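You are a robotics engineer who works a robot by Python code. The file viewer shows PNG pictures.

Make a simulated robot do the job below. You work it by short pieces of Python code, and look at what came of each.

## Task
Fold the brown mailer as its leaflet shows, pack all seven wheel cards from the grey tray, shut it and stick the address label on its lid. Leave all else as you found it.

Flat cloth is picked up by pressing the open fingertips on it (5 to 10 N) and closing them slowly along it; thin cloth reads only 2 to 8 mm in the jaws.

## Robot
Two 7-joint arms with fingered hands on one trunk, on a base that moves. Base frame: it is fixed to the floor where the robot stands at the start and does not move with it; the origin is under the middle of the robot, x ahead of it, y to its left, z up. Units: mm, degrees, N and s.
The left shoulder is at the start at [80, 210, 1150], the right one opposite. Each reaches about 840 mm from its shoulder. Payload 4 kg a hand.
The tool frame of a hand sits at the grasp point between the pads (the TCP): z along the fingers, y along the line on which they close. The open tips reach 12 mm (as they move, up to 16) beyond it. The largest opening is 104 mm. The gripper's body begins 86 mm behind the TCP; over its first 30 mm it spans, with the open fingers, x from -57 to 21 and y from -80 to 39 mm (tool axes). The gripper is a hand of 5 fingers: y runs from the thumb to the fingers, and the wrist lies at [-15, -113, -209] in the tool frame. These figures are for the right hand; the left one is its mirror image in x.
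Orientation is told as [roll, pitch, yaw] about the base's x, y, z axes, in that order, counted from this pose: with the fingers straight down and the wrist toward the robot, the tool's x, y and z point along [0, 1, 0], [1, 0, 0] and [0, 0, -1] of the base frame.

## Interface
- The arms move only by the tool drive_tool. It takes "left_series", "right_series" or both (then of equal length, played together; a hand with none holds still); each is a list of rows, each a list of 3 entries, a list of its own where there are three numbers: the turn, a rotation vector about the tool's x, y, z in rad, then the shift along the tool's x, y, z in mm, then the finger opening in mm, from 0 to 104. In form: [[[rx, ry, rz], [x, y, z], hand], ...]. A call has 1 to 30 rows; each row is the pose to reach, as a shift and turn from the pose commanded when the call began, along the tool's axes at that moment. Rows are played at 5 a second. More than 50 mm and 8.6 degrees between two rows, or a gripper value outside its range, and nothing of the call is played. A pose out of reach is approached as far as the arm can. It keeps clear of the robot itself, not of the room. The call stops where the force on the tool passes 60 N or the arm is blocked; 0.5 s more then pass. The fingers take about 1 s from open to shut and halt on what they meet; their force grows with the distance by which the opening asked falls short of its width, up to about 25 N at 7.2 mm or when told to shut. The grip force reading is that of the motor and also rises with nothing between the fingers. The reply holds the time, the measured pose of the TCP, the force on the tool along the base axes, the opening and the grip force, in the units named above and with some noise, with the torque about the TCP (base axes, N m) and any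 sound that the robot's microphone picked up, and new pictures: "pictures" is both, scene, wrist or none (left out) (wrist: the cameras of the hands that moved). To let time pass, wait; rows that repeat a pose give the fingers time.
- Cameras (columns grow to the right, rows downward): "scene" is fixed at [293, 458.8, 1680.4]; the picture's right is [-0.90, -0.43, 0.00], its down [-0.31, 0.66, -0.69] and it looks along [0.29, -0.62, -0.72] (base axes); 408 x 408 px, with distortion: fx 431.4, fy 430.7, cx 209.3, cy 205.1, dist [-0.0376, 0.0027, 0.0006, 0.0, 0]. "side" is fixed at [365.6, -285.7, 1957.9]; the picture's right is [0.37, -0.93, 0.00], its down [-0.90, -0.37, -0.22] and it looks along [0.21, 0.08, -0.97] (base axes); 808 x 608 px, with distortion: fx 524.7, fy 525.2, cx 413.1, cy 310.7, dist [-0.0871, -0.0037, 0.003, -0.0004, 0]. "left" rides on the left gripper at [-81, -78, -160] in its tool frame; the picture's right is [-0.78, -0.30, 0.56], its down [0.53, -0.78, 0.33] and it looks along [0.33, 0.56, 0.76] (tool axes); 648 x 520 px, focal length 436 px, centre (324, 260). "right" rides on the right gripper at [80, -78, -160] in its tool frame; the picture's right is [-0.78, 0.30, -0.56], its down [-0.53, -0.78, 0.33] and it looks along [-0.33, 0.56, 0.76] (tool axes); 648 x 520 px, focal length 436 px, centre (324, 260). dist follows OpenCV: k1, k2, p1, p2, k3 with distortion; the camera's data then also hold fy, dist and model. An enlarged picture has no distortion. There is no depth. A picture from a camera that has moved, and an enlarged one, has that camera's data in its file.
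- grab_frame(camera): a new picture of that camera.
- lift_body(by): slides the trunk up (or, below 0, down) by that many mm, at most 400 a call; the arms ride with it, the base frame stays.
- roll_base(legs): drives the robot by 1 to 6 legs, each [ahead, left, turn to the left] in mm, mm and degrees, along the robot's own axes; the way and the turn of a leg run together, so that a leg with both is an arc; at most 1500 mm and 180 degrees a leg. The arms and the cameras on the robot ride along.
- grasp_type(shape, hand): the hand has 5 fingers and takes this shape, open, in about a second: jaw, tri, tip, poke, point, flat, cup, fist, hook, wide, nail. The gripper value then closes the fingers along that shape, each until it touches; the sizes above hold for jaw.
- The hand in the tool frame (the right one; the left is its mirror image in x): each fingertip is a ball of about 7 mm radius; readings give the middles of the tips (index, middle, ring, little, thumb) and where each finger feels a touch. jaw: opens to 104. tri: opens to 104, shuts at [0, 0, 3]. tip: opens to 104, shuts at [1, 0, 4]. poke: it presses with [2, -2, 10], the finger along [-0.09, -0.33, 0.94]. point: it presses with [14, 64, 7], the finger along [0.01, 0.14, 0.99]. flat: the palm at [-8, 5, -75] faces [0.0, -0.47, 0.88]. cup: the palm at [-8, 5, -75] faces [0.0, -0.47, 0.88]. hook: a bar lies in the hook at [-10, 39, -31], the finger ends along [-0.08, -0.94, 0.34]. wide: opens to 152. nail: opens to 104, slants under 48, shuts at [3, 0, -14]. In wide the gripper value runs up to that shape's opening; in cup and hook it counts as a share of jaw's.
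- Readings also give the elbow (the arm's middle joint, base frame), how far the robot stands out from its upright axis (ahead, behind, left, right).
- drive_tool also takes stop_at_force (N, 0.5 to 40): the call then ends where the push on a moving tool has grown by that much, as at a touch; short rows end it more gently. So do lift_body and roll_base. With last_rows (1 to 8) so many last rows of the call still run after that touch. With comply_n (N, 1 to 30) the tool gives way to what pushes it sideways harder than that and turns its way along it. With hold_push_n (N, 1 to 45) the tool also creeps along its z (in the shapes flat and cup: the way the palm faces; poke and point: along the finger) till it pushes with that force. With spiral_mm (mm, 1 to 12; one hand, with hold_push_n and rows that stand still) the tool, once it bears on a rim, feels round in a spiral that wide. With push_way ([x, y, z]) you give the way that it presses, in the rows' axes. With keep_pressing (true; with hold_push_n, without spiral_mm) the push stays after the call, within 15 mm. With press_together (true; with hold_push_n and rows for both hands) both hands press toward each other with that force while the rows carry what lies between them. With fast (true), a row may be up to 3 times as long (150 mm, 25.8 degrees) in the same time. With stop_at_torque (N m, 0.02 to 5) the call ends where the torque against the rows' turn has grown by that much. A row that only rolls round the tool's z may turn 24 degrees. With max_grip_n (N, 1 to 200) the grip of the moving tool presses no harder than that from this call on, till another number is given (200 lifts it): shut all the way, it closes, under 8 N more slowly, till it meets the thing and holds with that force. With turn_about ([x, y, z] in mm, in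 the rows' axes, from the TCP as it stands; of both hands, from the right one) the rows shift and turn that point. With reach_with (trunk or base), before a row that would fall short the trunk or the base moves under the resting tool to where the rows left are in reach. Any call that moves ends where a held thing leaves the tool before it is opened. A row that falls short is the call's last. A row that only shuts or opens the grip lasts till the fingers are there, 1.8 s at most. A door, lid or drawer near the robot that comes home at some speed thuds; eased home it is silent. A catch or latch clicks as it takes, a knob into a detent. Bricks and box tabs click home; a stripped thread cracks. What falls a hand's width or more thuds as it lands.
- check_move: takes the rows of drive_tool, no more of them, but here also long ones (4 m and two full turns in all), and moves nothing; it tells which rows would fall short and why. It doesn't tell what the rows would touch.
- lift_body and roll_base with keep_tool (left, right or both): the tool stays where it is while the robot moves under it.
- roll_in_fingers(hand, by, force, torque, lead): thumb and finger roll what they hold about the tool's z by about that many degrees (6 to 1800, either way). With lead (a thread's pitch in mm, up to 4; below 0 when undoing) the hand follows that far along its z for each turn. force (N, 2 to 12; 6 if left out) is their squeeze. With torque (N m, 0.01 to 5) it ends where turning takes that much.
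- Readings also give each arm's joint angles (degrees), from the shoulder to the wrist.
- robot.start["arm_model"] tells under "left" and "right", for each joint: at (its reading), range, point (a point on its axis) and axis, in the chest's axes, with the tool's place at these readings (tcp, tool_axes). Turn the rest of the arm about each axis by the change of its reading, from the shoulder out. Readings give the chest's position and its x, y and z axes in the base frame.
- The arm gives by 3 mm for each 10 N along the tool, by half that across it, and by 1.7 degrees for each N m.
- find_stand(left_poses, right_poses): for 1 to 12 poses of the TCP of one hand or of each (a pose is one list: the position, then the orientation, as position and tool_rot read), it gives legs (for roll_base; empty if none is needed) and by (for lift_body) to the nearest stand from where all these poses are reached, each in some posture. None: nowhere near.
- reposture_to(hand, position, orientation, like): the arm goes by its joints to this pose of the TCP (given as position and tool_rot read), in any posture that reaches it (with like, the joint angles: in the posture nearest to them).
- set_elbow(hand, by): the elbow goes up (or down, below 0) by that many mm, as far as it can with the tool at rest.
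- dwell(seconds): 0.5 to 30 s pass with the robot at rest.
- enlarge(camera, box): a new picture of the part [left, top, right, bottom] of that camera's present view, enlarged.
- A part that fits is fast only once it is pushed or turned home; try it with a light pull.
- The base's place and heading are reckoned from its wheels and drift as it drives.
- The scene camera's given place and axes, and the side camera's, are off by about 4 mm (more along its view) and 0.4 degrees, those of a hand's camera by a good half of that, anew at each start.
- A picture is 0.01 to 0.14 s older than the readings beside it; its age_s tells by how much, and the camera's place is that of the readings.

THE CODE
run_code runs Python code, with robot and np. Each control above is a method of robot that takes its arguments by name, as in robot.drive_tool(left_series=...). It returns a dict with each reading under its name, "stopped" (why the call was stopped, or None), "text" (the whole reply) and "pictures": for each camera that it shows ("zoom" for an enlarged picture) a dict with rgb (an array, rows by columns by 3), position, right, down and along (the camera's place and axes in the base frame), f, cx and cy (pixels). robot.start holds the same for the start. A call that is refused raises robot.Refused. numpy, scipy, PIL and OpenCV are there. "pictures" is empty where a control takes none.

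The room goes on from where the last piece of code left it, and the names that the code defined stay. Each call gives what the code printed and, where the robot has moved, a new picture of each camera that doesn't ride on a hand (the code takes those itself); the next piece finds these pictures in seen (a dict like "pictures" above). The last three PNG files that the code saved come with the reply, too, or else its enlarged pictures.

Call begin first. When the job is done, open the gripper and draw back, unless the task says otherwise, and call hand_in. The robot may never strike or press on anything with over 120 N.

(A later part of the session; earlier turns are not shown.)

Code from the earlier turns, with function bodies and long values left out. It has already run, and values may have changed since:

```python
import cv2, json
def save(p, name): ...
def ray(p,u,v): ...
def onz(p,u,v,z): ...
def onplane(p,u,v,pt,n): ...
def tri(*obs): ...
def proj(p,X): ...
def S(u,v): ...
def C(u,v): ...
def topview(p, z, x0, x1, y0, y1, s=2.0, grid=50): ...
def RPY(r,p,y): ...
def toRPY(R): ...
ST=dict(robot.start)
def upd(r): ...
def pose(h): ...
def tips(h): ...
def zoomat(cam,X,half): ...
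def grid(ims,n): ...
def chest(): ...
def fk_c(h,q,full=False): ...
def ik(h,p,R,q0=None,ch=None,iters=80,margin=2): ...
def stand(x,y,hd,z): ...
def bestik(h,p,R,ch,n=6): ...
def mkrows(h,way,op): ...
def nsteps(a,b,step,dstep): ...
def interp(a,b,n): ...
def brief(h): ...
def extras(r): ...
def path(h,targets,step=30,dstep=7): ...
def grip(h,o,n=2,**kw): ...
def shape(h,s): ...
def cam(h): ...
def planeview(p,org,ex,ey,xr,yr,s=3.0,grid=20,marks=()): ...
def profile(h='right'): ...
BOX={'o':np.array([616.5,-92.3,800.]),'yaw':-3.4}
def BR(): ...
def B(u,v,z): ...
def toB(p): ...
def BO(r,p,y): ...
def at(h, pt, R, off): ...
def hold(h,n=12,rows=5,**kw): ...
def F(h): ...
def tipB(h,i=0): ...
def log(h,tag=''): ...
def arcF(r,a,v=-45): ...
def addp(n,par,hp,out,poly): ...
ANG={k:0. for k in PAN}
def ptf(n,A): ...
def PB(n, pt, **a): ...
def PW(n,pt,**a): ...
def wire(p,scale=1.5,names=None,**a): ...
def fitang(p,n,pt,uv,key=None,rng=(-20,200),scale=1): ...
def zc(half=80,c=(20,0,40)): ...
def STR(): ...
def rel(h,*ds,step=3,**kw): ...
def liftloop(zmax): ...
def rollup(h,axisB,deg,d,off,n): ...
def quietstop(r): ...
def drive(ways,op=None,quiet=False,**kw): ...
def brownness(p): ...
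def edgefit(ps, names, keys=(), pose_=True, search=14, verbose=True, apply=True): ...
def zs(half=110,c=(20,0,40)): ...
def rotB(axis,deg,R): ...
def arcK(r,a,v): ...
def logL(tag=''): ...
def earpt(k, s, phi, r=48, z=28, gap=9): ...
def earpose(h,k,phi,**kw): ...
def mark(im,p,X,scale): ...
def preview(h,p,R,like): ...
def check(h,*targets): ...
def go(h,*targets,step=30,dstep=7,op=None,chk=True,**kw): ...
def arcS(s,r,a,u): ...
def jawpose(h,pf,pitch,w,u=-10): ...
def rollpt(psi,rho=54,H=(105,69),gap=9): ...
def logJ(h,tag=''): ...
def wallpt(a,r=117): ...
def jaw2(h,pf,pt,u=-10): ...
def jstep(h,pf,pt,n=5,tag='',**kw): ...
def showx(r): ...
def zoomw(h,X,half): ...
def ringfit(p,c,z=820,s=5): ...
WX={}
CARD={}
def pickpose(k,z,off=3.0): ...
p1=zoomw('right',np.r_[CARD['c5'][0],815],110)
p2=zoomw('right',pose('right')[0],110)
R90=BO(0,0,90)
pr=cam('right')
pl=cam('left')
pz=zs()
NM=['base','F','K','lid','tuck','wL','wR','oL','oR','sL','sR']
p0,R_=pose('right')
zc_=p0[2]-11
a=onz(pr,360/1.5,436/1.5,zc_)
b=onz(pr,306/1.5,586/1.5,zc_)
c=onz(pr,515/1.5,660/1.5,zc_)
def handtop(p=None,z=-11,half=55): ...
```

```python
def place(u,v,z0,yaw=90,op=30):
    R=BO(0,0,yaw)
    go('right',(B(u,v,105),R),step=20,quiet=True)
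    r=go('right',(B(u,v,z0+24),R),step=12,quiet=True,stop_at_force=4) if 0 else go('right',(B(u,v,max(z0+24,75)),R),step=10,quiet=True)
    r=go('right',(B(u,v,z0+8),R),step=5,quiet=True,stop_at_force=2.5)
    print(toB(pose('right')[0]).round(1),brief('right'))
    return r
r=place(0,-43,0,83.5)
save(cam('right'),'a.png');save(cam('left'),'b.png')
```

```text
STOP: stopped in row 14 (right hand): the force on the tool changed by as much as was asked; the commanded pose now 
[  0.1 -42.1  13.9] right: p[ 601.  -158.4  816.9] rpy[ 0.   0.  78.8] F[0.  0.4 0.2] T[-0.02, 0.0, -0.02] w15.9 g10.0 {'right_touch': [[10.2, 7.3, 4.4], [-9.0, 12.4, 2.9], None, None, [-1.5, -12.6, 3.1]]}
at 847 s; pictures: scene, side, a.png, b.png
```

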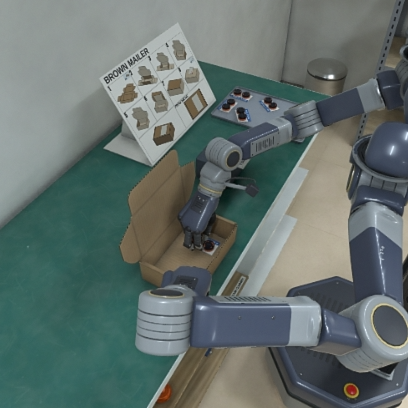

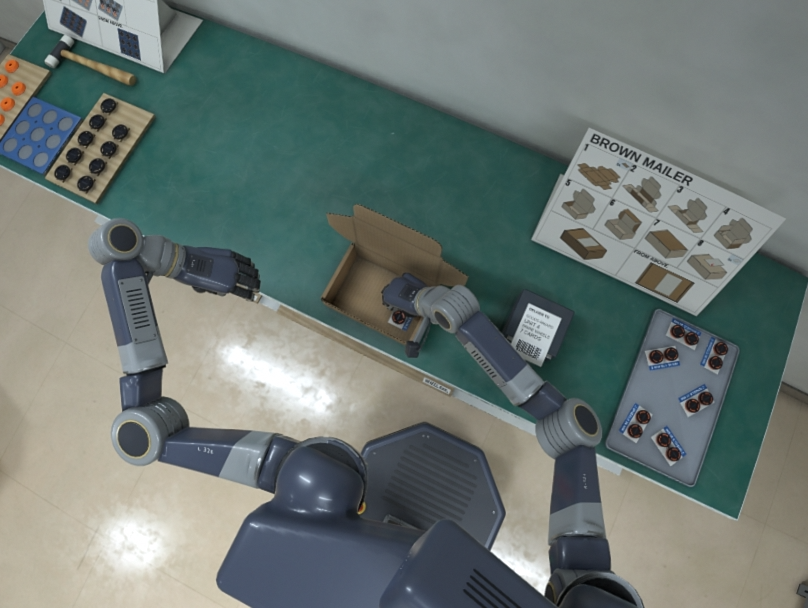

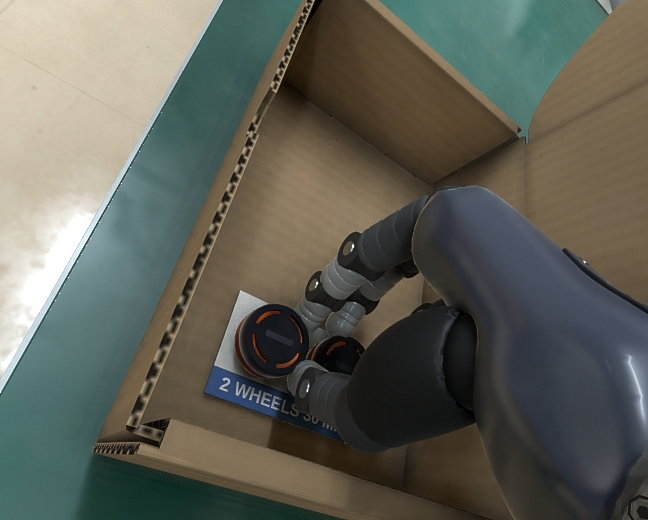

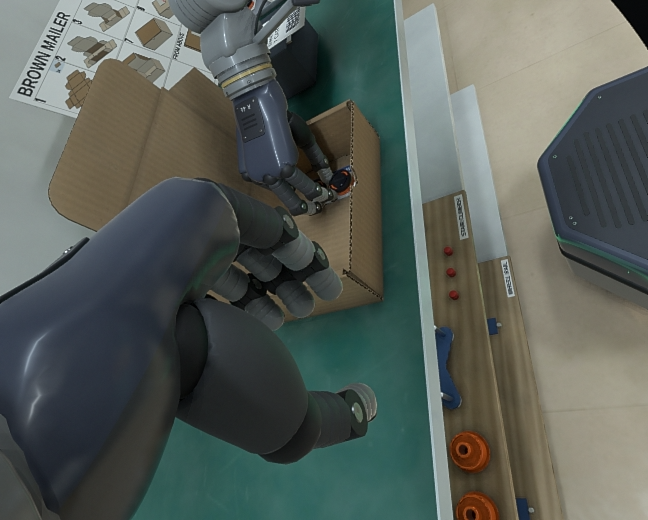

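```python
def release(op=30):
    p,R=pose('right')
    drive({'right':[(p+R@np.array([0,-1.5,0])+[0,0,.5],R)]*3},{'right':op},quiet=True)
    p,R=pose('right');u,v,z=toB(p)
    go('right',(p+[0,0,18],R),step=6,quiet=True)
    go('right',(B(u-4,v,80),R),(B(-20,v,125),R),step=20,quiet=True)
def cardedge(p=None):
    # turn of the held card, from the blue strip's pixels in the tool frame
    p=p or cam('right');P,R=pose('right');s=4
    xs=np.arange(-45,45,1/s);ys=np.arange(-50,40,1/s);X,Y=np.meshgrid(xs,ys)
    W=P+np.c_[X.ravel(),Y.ravel(),np.full(X.size,11.)]@R.T
    uv=proj(p,W).astype(np.float32)
    return cv2.remap(np.ascontiguousarray(p['rgb']),uv[:,0].reshape(X.shape),uv[:,1].reshape(X.shape),cv2.INTER_CUBIC)[::-1,::-1].copy()
def pick(k,off=4.5,dx=0.0,op=36):
    def pp(z):
        p,R=pickpose(k,z,off);return (p+R@np.array([dx,0,0]),R)
    go('right',pp(945),step=35,dstep=8,op=op,quiet=True)
    go('right',pp(835),step=25,quiet=True)
    go('right',pp(818.5),step=4,quiet=True,stop_at_force=4);print(brief('right'))
    p1=zoomw('right',pose('right')[0],100)
    grip('right',0,n=3,max_grip_n=10,quiet=True)
    go('right',pp(860),step=8,quiet=True);print(brief('right'))
    return p1,cardedge()
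release()
pa=cam('right')
go('right',(B(-30,-330,160),R90),step=35,quiet=True)
p1,ce=pick('c7')
save(pa,'a.png');save(p1,'b.png');save(ce,'c.png')
```

```text
right: p[ 539.4 -817.1  820.2] rpy[  0.3   0.1 -35.7] F[ 0.3  0.1 -0.3] T[-0.03, 0.0, 0.02] w35.4 g0.1 
right: p[ 539.7 -815.6  859. ] rpy[  0.3   0.  -35.6] F[ 0.  -0.8 -0.1] T[-0.02, -0.02, 0.0] w15.2 g6.5 {'right_touch': [[11.6, 8.4, 3.2], [-11.6, 8.7, 4.7], None, None, [0.2, -13.2, 3.0]]}
at 864 s; pictures: scene, side, a.png, b.png, c.png
```

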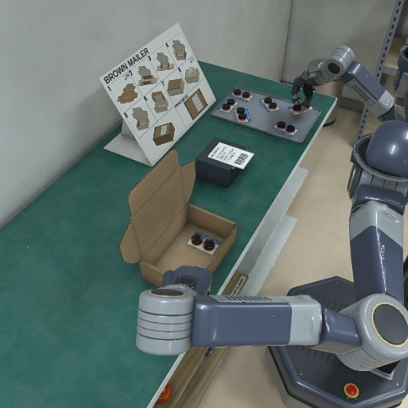

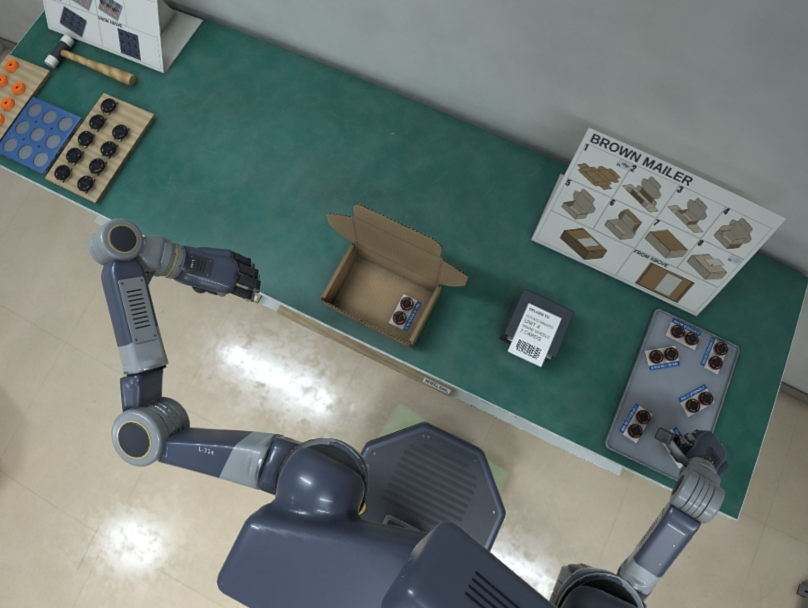

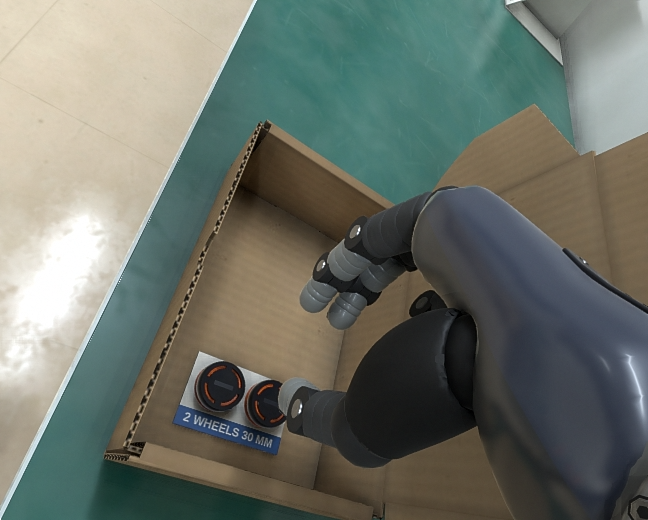

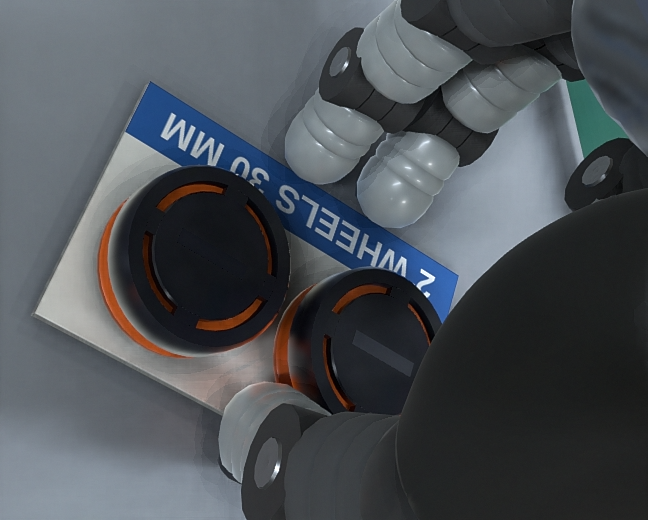

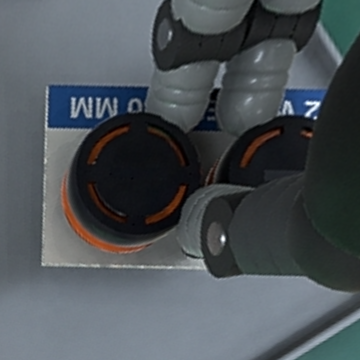

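```python
for q in [(199,351),(172,423),(277,455)]: print(toB(onz(pa,*q,804.5)).round(1))
def carry(v):
    p,R=pose('right')
    go('right',(np.r_[p[:2],960],R),(B(-30,-330,170),R90),(B(-25,v,130),R90),step=35,dstep=8,quiet=True)
    print(brief('right'))
    return cardedge()
ce2=carry(-4)
assert 12<ST['right_gripper_width']<25
place(0,-4,0,90)
release()
pa=cam('right')
go('right',(B(-30,-330,160),R90),step=35,quiet=True)
p1,ce=pick('c6')
save(pa,'a.png');save(p1,'b.png');save(grid([ce2,ce],2),'c.png')
```

```text
[-38.6 -33.    1.5]
[-38.8 -79.    1.5]
[ 35.2 -78.7   1.5]
right: p[ 583.2 -119.1  930.6] rpy[ 0.2  0.4 85.8] F[ 0.2 -0.2 -0.2] T[0.02, 0.01, 0.01] w14.6 g7.1 {'right_touch': [[12.1, 7.6, 3.2], [-10.2, 7.5, 3.7], None, None, [-0.6, -12.0, 3.2]]}
  STOP: stopped in row 14 (right hand): the force on the tool changed by as much as was asked; the commanded pose now 
[ 0.6 -3.2 15.1] right: p[ 604.6 -119.6  818.1] rpy[ 0.2 -0.2 85.4] F[-0.3 -0.1  0.2] T[-0.02, 0.04, 0.0] w14.9 g8.1 {'right_touch': [[11.1, 7.8, 4.2], [-11.3, 6.1, 3.8], None, None, [0.2, -13.1, 2.6]]}
right: p[ 559.7 -732.1  820. ] rpy[ 0.2  0.2 77.6] F[ 0.3 -0.5 -0.4] T[-0.02, 0.02, 0.03] w36.6 g0.1 
right: p[ 560.3 -732.3  860.8] rpy[-0.3  0.  77.1] F[-0.3 -0.3  1.3] T[0.02, 0.0, 0.03] w13.3 g10.0 {'right_touch': [[10.9, 7.0, 5.0], [-12.0, 4.5, 4.2], None, None, [0.2, -13.0, 2.8]]}
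at 891 s; pictures: scene, side, a.png, b.png, c.png
```

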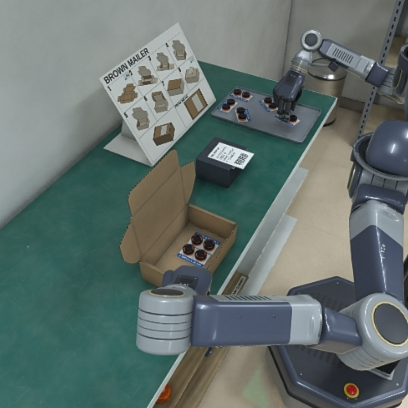

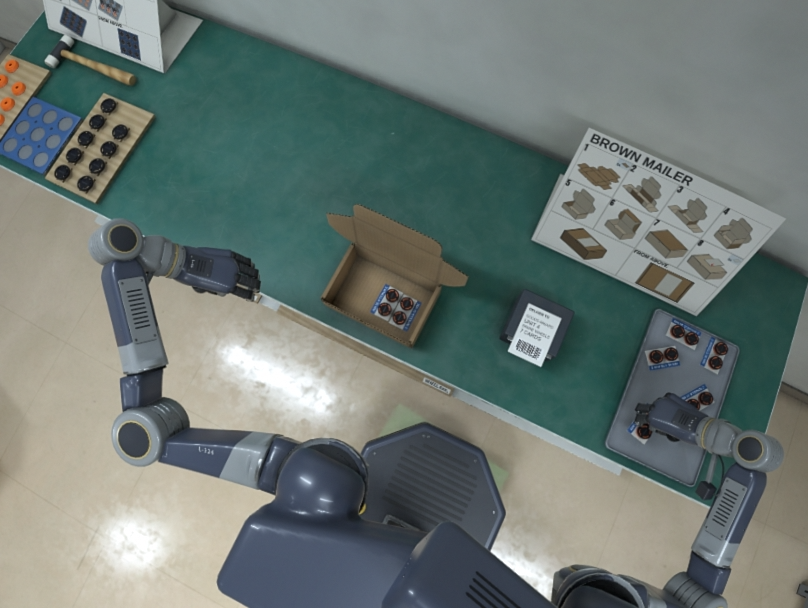

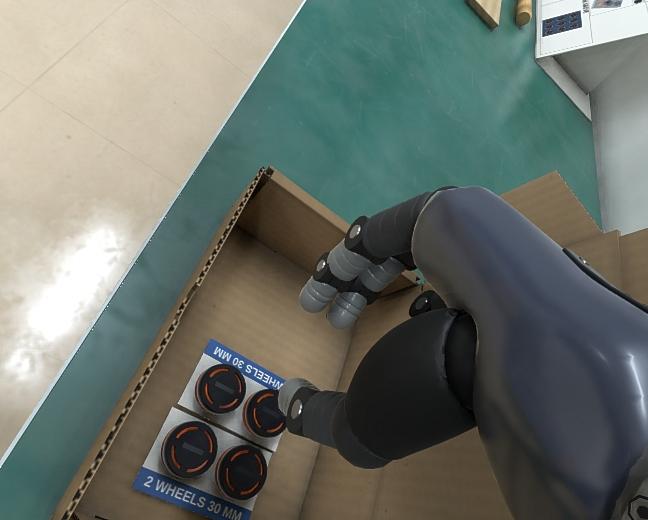

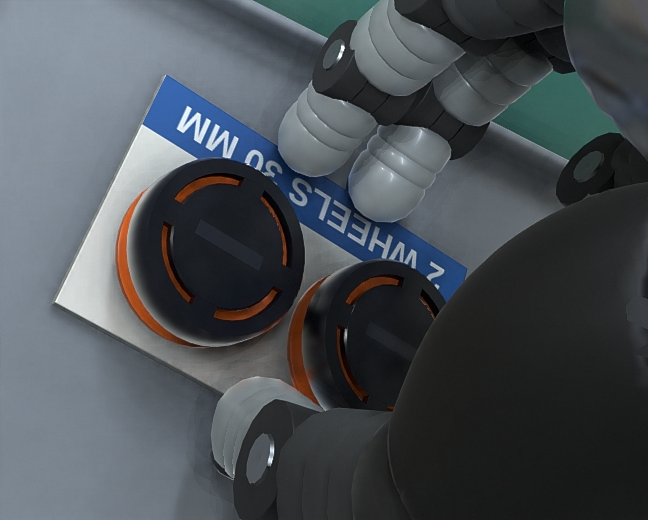

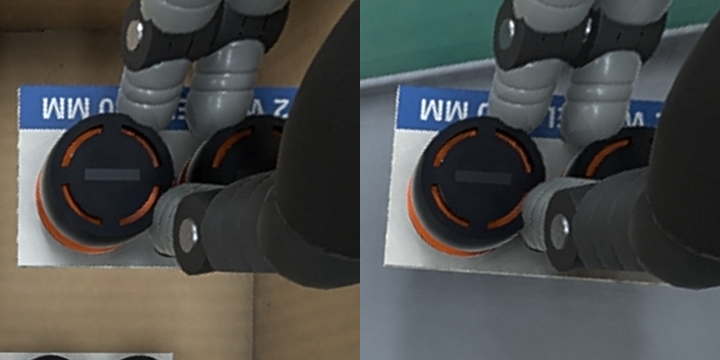

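```python
for q in [(210,340),(178,403),(172,407),(133,487)]: print(toB(onz(pa,*q,804.5)).round(1))
ce2=carry(35)
assert 11<ST['right_gripper_width']<25
place(1,43,0,93)
release()
pa=cam('right')
go('right',(B(-30,-330,160),R90),step=35,quiet=True)
p1,ce=pick('c3')
save(pa,'a.png');save(p1,'b.png');save(grid([ce2,ce],2),'c.png')
```

```text
[-35.8  12.9   1.5]
[-36.1 -30.9   1.5]
[-38.3 -34.4   1.5]
[-37.6 -79.3   1.5]
right: p[582.6 -80.  933.8] rpy[ 0.2 -0.2 86. ] F[ 0.4  0.1 -0.1] T[0.02, 0.03, -0.02] w13.0 g10.2 {'right_touch': [[10.0, 7.8, 3.9], [-11.5, 5.2, 3.2], None, None, [0.2, -13.0, 2.6]]}
  STOP: stopped in row 14 (right hand): the force on the tool changed by as much as was asked; the commanded pose now 
[ 0.  43.  16.2] right: p[607.8 -73.5 819.2] rpy[ 0.1 -0.1 88.3] F[0.1 0.  0.3] T[-0.02, 0.05, -0.03] w13.4 g9.7 {'right_touch': [[9.9, 8.1, 3.2], [-12.1, 5.4, 2.3], None, None, [-0.2, -12.9, 3.7]]}
right: p[ 727.7 -745.8  819.5] rpy[ 0.2  0.1 30.3] F[-0.9 -0.6  0.6] T[-0.01, -0.01, 0.01] w36.2 g0.0 
right: p[ 727.3 -745.   859.7] rpy[ 0.2  0.2 30.4] F[-0.6  0.2 -1.1] T[0.01, -0.02, 0.03] w14.5 g7.1 {'right_touch': [[12.5, 3.2, 3.6], [-11.0, 13.2, 4.3], None, None, [-1.1, -13.0, 2.0]]}
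at 919 s; pictures: scene, side, a.png, b.png, c.png
```

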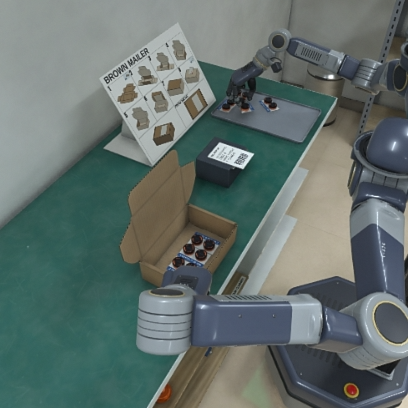

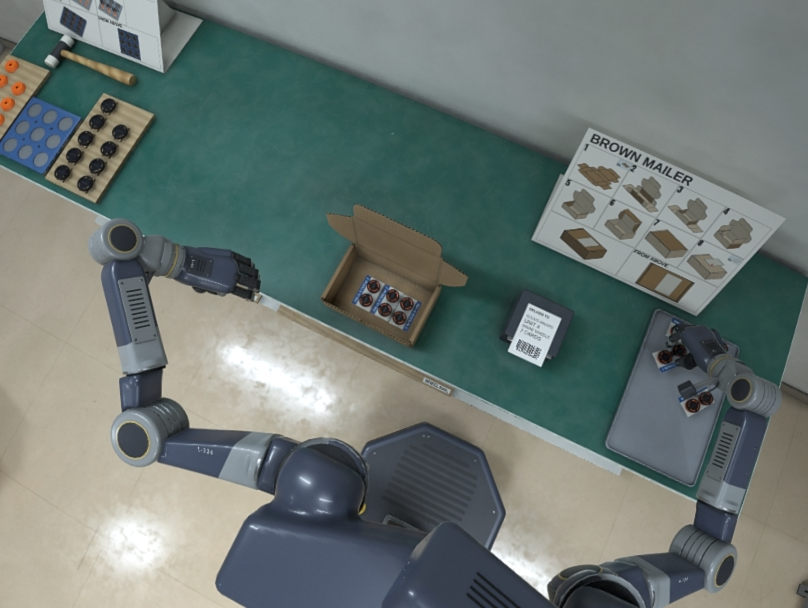

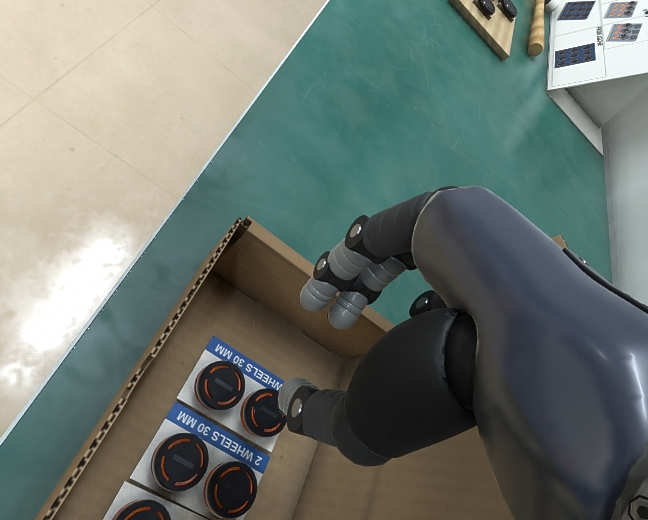

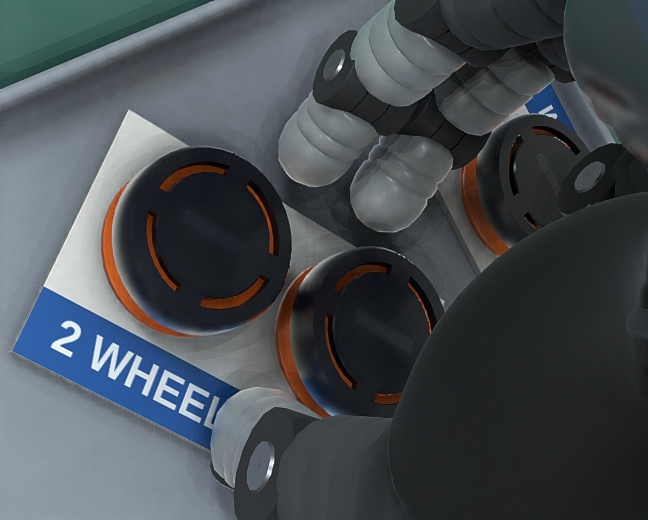

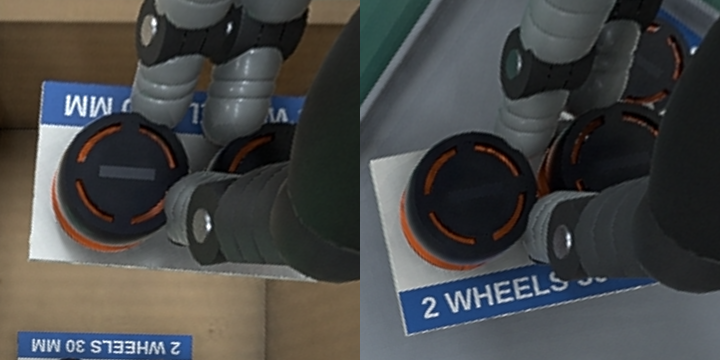

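```python
ce2=carry(-40)
assert 11<ST['right_gripper_width']<25
place(1,-42,17,78)
assert 27<toB(pose('right')[0])[2]<38
release()
pa=cam('right')
go('right',(B(-30,-330,160),R90),step=35,quiet=True)
p1,ce=pick('c4',dx=0.5)
save(pa,'a.png');save(p1,'b.png');save(grid([ce2,ce],2),'c.png')
```

```text
right: p[ 576.  -152.8  932.8] rpy[-0.3  0.1 85.6] F[ 0.6 -0.5  0. ] T[-0.03, 0.06, 0.0] w14.0 g6.8 {'right_touch': [[11.3, 4.3, 3.7], [-11.0, 13.5, 2.6], None, None, [-2.5, -12.5, 3.1]]}
  STOP: stopped in row 10 (right hand): the force on the tool changed by as much as was asked; the commanded pose now 
[  0.1 -41.8  29.7] right: p[ 601.  -158.1  832.7] rpy[-0.1  0.2 73.2] F[0.  0.2 0.9] T[-0.02, 0.0, -0.03] w14.5 g8.6 {'right_touch': [[11.9, 3.3, 3.9], [-10.4, 13.7, 2.6], None, None, [-1.4, -11.6, 2.7]]}
right: p[ 656.1 -850.4  820.4] rpy[ 0.1 -0.1 46.5] F[0.4 0.  0.2] T[0.01, 0.05, -0.03] w36.0 g0.0 
right: p[ 658.3 -847.7  860.1] rpy[-0.  -0.1 46.9] F[ 0.3 -0.1 -0.6] T[0.0, 0.02, 0.01] w13.0 g7.2 {'right_touch': [[10.0, 8.6, 4.1], [-11.3, 5.7, 3.4], None, None, [-0.4, -11.9, 3.0]]}
at 945 s; pictures: scene, side, a.png, b.png, c.png
```

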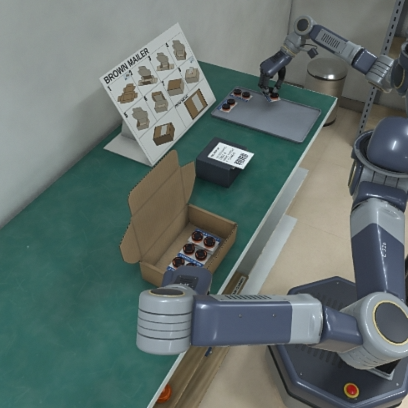

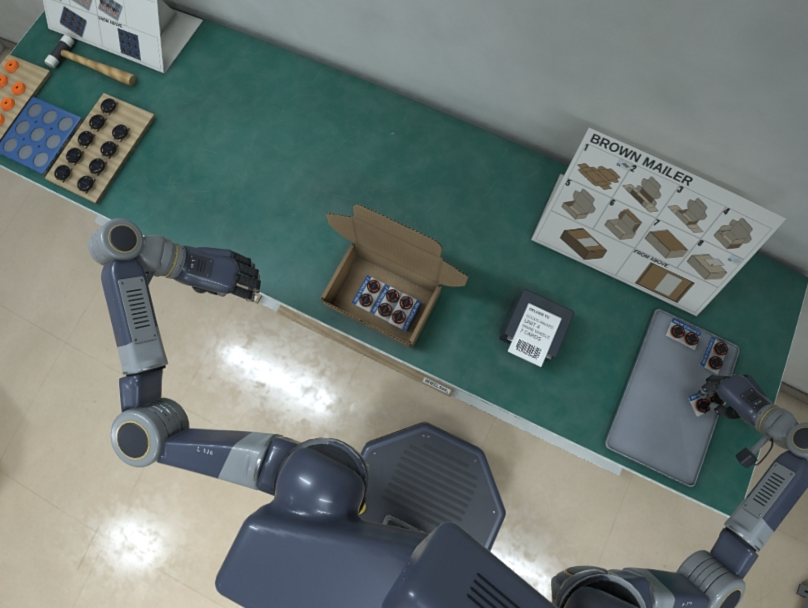

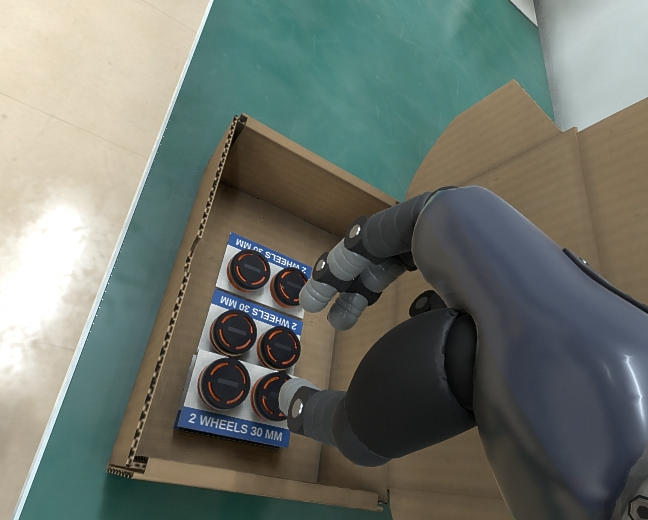

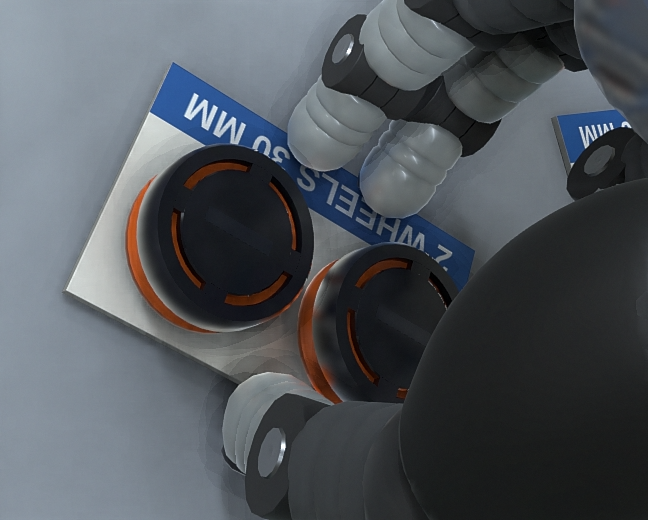

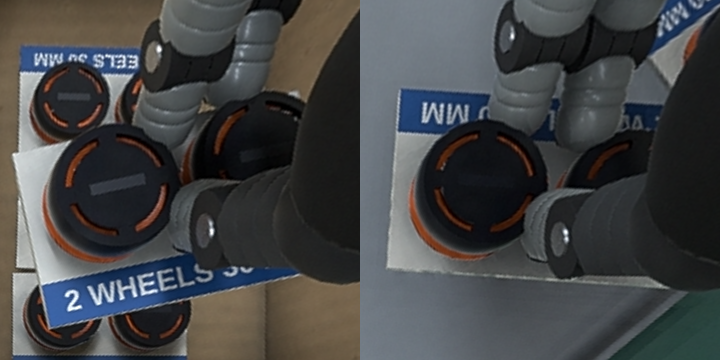

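```python
ce2=carry(-3)
assert 11<ST['right_gripper_width']<25
place(1,-2.5,14,93)
assert 27<toB(pose('right')[0])[2]<38
release()
pa=cam('right')
go('right',(B(-30,-330,160),R90),step=35,quiet=True)
go('right',((690,-770,940),RPY(0,0,-4)),step=35,dstep=8,quiet=True);robot.dwell(seconds=.5)
q1=cam('right')
go('right',((690,-870,900),RPY(0,0,-4)),step=35,dstep=8,quiet=True);robot.dwell(seconds=.5)
q2=cam('right')
save(pa,'a.png');save(q1,'b.png');save(q2,'c.png')
```

```text
right: p[ 579.1 -116.5  932.1] rpy[ 0.3  0.3 86. ] F[-0.5 -0.7  0.7] T[-0.01, 0.01, -0.02] w12.6 g10.4 {'right_touch': [[10.0, 8.2, 4.1], [-12.2, 5.5, 3.4], None, None, [-0.3, -12.5, 3.5]]}
  STOP: stopped in row 11 (right hand): the force on the tool changed by as much as was asked; the commanded pose now 
[ 1.3 -2.9 29.4] right: p[ 605.4 -119.4  832.4] rpy[-0.2  0.2 88.3] F[-0.6 -0.4  0.9] T[0.03, 0.01, -0.01] w11.2 g9.7 {'right_touch': [[9.6, 8.3, 3.9], [-11.3, 5.1, 4.3], None, None, [0.8, -12.3, 2.8]]}
at 967 s; pictures: scene, side, a.png, b.png, c.png
```

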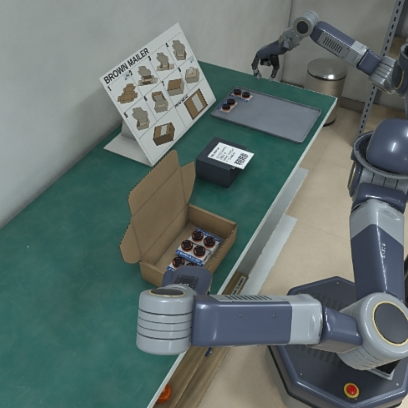

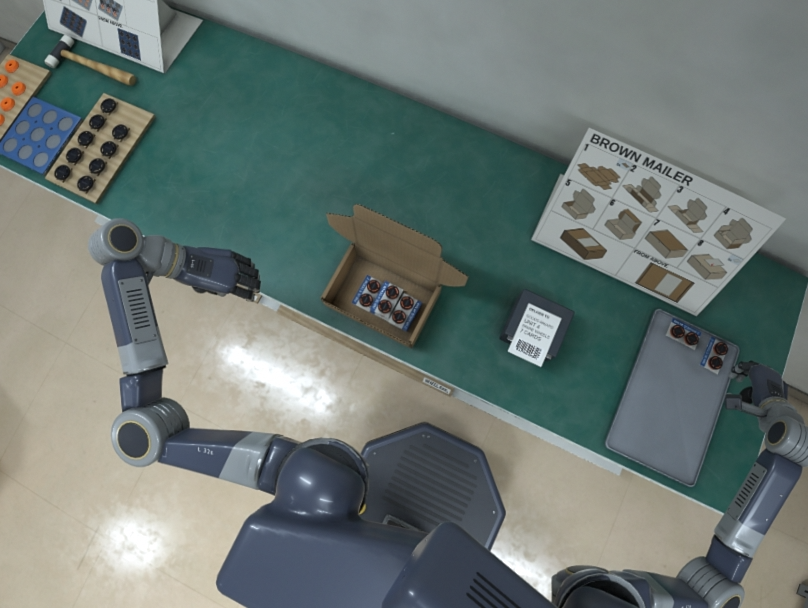

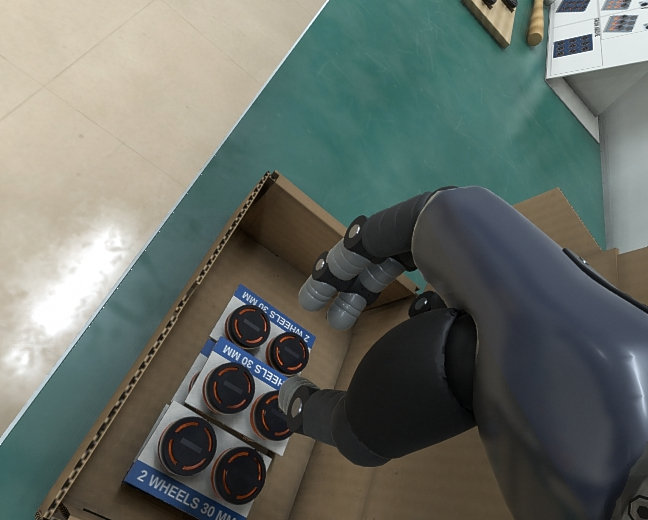

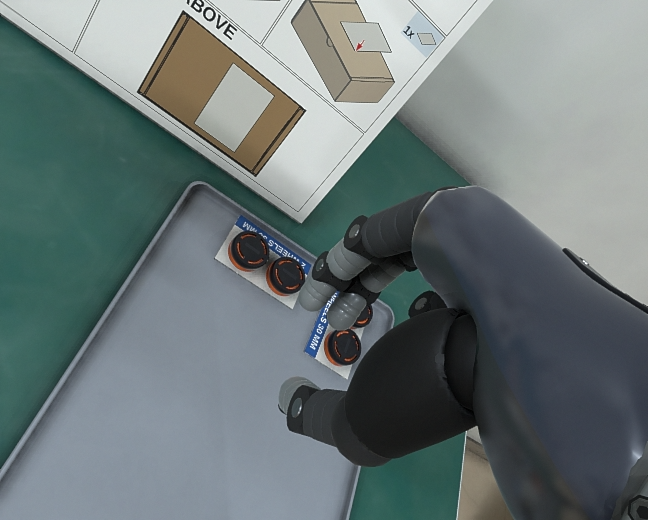

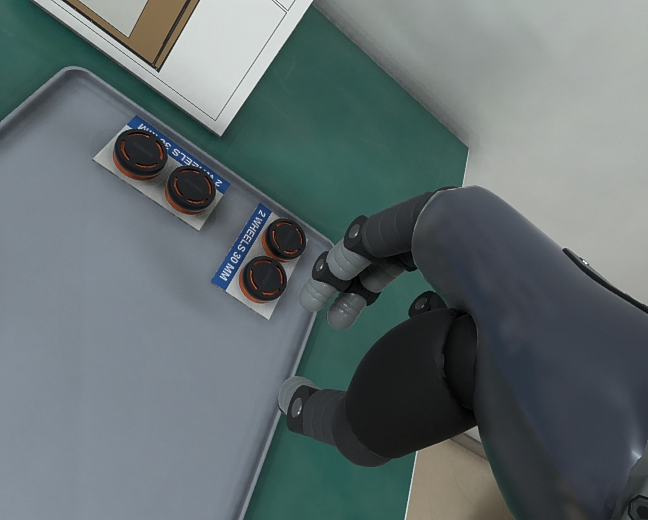

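```python
print('corner',tri((q1,301,223),(q2,220,136)))
print('boxpic corner',tri((q1,256,176),(q2,159,71)))
print('line end',tri((q1,299,210),(q2,216,121)))
print('tray corner',tri((q1,198,182),(q2,72,67)))
print('card corners',tri((q1,240,214),(q2,136,115)),tri((q1,214,258),(q2,93,158)),tri((q1,293,308),(q2,199,231)))
print('c2',tri((q1,304,351),(q2,211,282)),tri((q1,348,380),(q2,269,320)),tri((q1,343,347),(q2,264,278)))
print('up',tri((q1,364,133),(q2,287,11)))
for k in ['c1','c2']:
    for i in (0,1):
        print(k,i,WX[k,i].round(1),[np.round(ringfit(q,WX[k,i][:2],816),1) for q in (q1,q2)])
```

```text
corner (array([ 842.7, -798.7,  804.4]), [0.1, 0.1])
boxpic corner (array([ 852.1, -743.6,  814.4]), [0.2, 0.2])
line end (array([ 850.2, -791.2,  808.1]), [0.7, 0.7])
tray corner (array([ 816. , -705.5,  813.9]), [0.6, 0.6])
card corners (array([ 818.6, -746.7,  803.2]), [0.0, 0.0]) (array([ 772.1, -742.2,  804.5]), [0.5, 0.5]) (array([ 765.5, -816.3,  803.6]), [0.4, 0.4])
c2 (array([ 737.6, -837.4,  802.3]), [0.1, 0.1]) (array([ 730.5, -881.6,  806.2]), [0.1, 0.1]) (array([ 752. , -865.7,  812.9]), [0.6, 0.6])
up (array([ 890.3, -792.8,  885.9]), [0.3, 0.3])
c1 0 [ 788 -762  816] [array([   5.1,  788. , -762.8,   11.5]), array([   5. ,  788.4, -762.8,   11.5])]
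c1 1 [ 785.4 -798.   816. ] [array([   5. ,  784.2, -798.4,   11.5]), array([   4.6,  784.6, -798.4,   11.5])]
c2 0 [ 788.3 -869.5  816. ] [array([   2.4,  787.1, -871.9,   10. ]), array([   4.6,  788.3, -870.3,   11.5])]
c2 1 [ 752.8 -865.5  816.3] [array([   5. ,  752.4, -865.9,   11.5]), array([   5.1,  752.4, -866.3,   11.5])]
at 967 s; pictures: none, as the robot has not moved
```

```python
CARD['c1']=(np.array([786.3,-780.3]),-5.3);CARD['c2']=(np.array([770.4,-868.2]),83.6)
p1,ce=pick('c1',off=3.5,op=31)
save(p1,'b.png');save(ce,'c.png')
for y in (83.6,):
    print(robot.find_stand(right_poses=[list(pickpose('c2',z)[0])+[0,0,y] for z in (818,950)])['text'][:300])
```

```text
right: p[ 790.5 -782.1  820.3] rpy[-0.2 -0.4 -5.3] F[-0.6 -0.4  1.1] T[-0.02, -0.07, 0.0] w31.3 g0.0 {'right_touch': [[9.3, 27.4, 9.2], [-12.4, 27.4, 9.1], None, None, None]}
right: p[ 789.9 -779.5  862.2] rpy[ 0.2  0.  -5.4] F[-0.8 -0.6 -0.3] T[0.02, 0.01, -0.02] w13.8 g7.1 {'right_touch': [[11.8, 2.4, 4.2], [-11.2, 10.1, 3.8], None, None, [-1.1, -13.5, 2.7]]}
legs: [[75.0, -225.0, 0.0], [0.0, 0.0, 15.0]]
by: 0.0
at 975 s; pictures: scene, side, b.png, c.png
```

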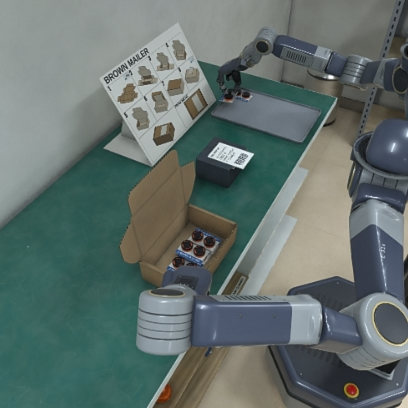

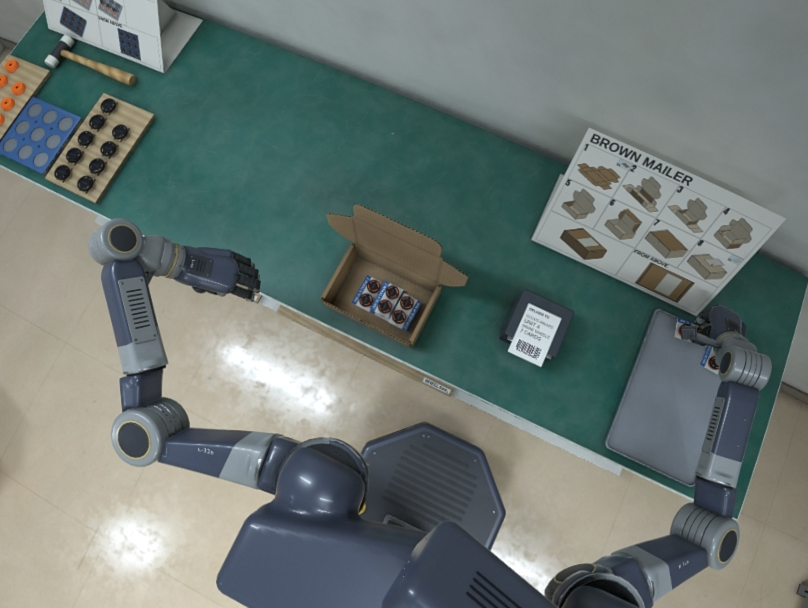

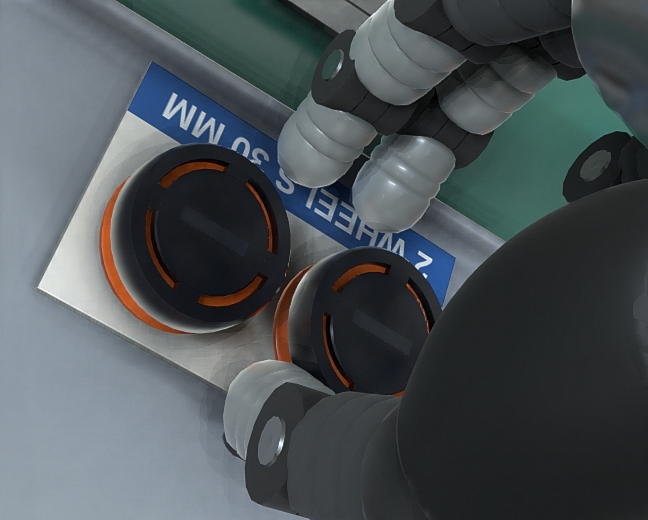

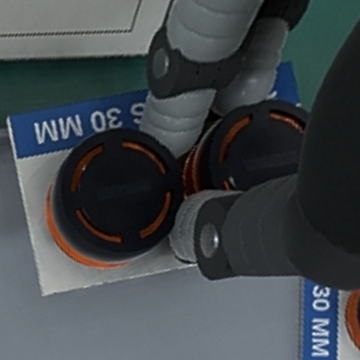

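```python
p,R=pose('right');go('right',((750,-775,900),R),step=20,quiet=True)
ce2=carry(35)
assert 11<ST['right_gripper_width']<25
place(2,44.5,14,79)
assert 27<toB(pose('right')[0])[2]<38
release()
pa=cam('right')
go('right',(B(-30,-330,160),R90),step=35,quiet=True)
go('right',((690,-800,960),RPY(0,0,0)),step=35,dstep=8,quiet=True)
CARD['c2']=(np.array([770.4,-868.2]),83.6-180)
print(check('right',pickpose('c2',945),pickpose('c2',818)))
save(pa,'a.png');save(ce2,'c.png')
```

```text
right: p[582.9 -80.3 934.6] rpy[ 0.3  0.1 85.9] F[ 0.1 -0.4  0.6] T[-0.02, 0.0, -0.01] w14.6 g7.4 {'right_touch': [[11.8, 2.0, 4.1], [-11.4, 10.9, 3.7], None, None, [-2.1, -13.9, 3.1]]}
  STOP: stopped in row 11 (right hand): the force on the tool changed by as much as was asked; the commanded pose now 
[ 2.5 43.6 28.2] right: p[610.3 -73.1 831.2] rpy[-0.2  0.1 74.5] F[0.2 0.3 0. ] T[0.01, -0.01, -0.03] w15.0 g7.9 {'right_touch': [[12.2, 1.6, 4.8], [-11.0, 11.0, 2.7], None, None, [-0.6, -14.6, 3.1]]}
every row is in reach
at 997 s; pictures: scene, side, a.png, c.png
```

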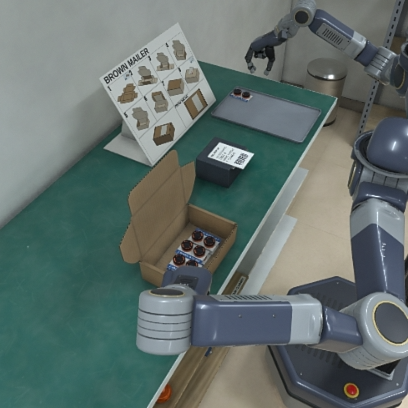

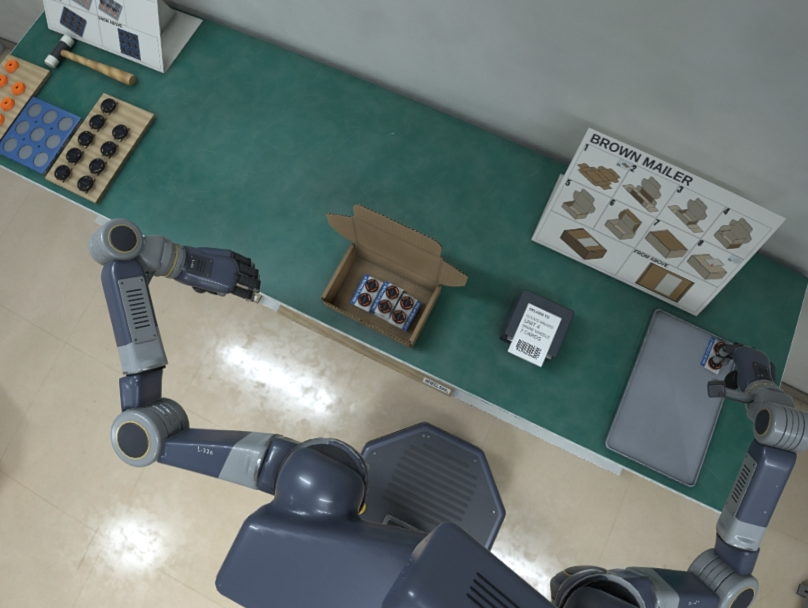

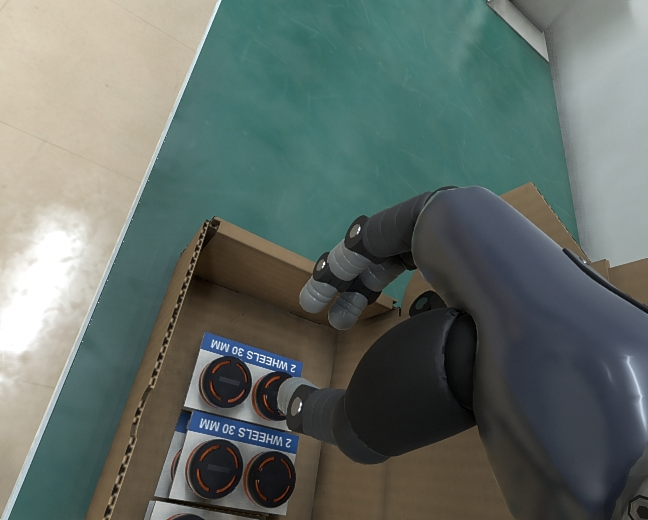

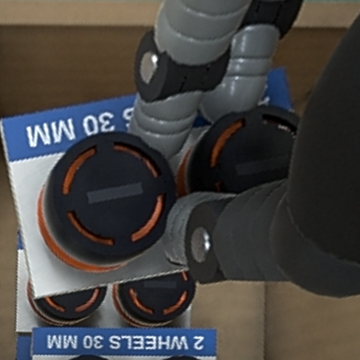

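```python
go('right',((740,-850,960),RPY(0,0,-96.4)),step=35,dstep=8,op=29,quiet=True)
p1,ce=pick('c2',off=3.0,dx=.5,op=29)
save(p1,'b.png');save(ce,'c.png')
print(check('right',((740,-850,960),RPY(0,0,-90)),((650,-700,970),RPY(0,0,-10)),(B(-40,-300,170),BO(0,0,0)),(B(-20,-15,130),BO(0,0,0)),(B(5,-15,40),BO(0,0,0))))
```

```text
right: p[ 771.  -870.9  820.1] rpy[  0.3  -0.3 -96.5] F[ 0.1  0.3 -0.5] T[-0.01, 0.04, 0.02] w29.5 g0.0 
right: p[ 770.3 -873.2  859.2] rpy[ -0.3   0.1 -96.5] F[ 0.6 -1.3 -0.4] T[-0.02, 0.01, -0.01] w14.1 g9.9 {'right_touch': [[10.2, 8.7, 4.3], [-11.2, 11.2, 4.3], None, None, [-0.3, -10.0, 3.5]]}
every row is in reach
at 1007 s; pictures: scene, side, b.png, c.png
```

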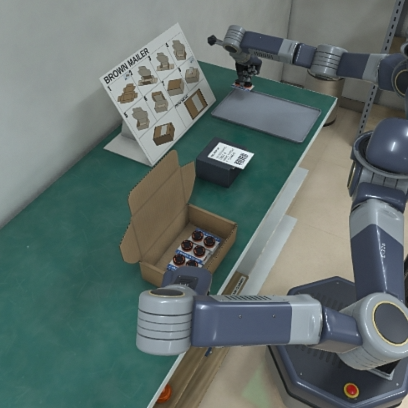

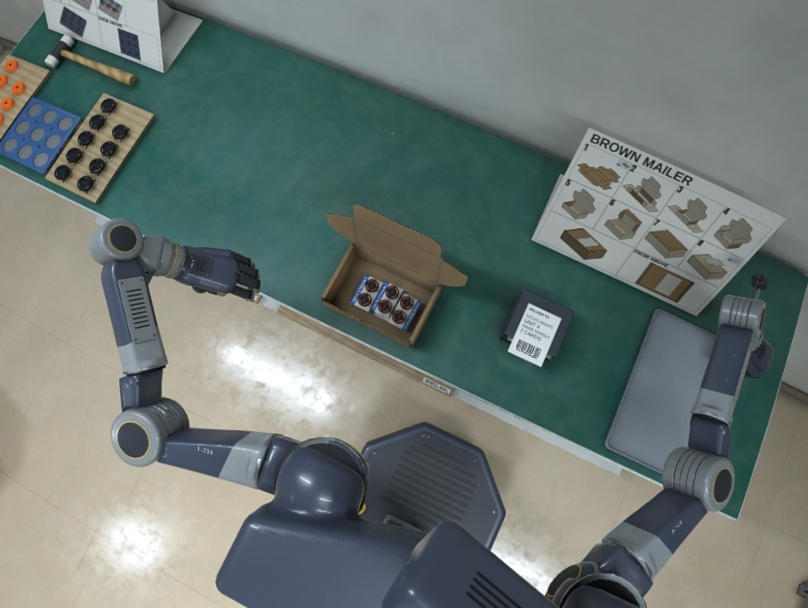

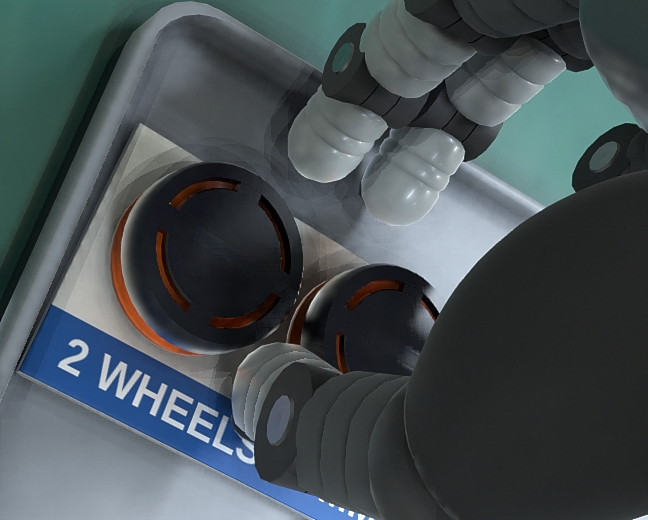

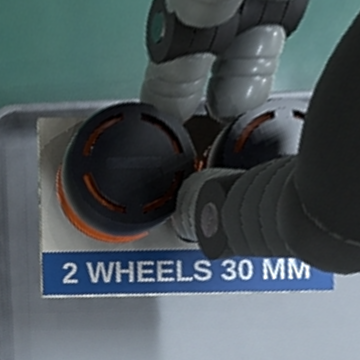

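```python
p,R=pose('right')
go('right',((760,-865,900),R),((740,-850,960),R),((690,-800,960),RPY(0,0,0)),step=35,dstep=8,quiet=True)
ce2=carry(-22)
assert 11<ST['right_gripper_width']<25
place(0,-20,28,90)
assert 40<toB(pose('right')[0])[2]<52
release()
pa=cam('right')
go('right',(B(-60,-200,170),R90),step=35,quiet=True)
save(pa,'a.png');save(cam('right'),'b.png');save(zs(),'c.png')
```

```text
right: p[ 579.9 -136.2  931.8] rpy[ 0.   0.1 85.6] F[ 0.1  1.1 -0.7] T[-0.04, -0.03, 0.01] w13.9 g9.9 {'right_touch': [[11.4, 10.3, 3.9], [-11.2, 11.1, 3.4], None, None, [1.2, -10.4, 2.7]]}
  STOP: stopped in row 9 (right hand): the force on the tool changed by as much as was asked; the commanded pose now l
[ -0.9 -19.7  45. ] right: p[ 601.8 -136.   848. ] rpy[ 0.  -0.1 85.2] F[0.7 0.2 0. ] T[-0.01, -0.01, -0.03] w14.2 g10.0 {'right_touch': [[11.2, 9.3, 3.9], [-12.3, 10.6, 3.5], None, None, [-0.2, -9.0, 3.1]]}
at 1025 s; pictures: scene, side, a.png, b.png, c.png
```

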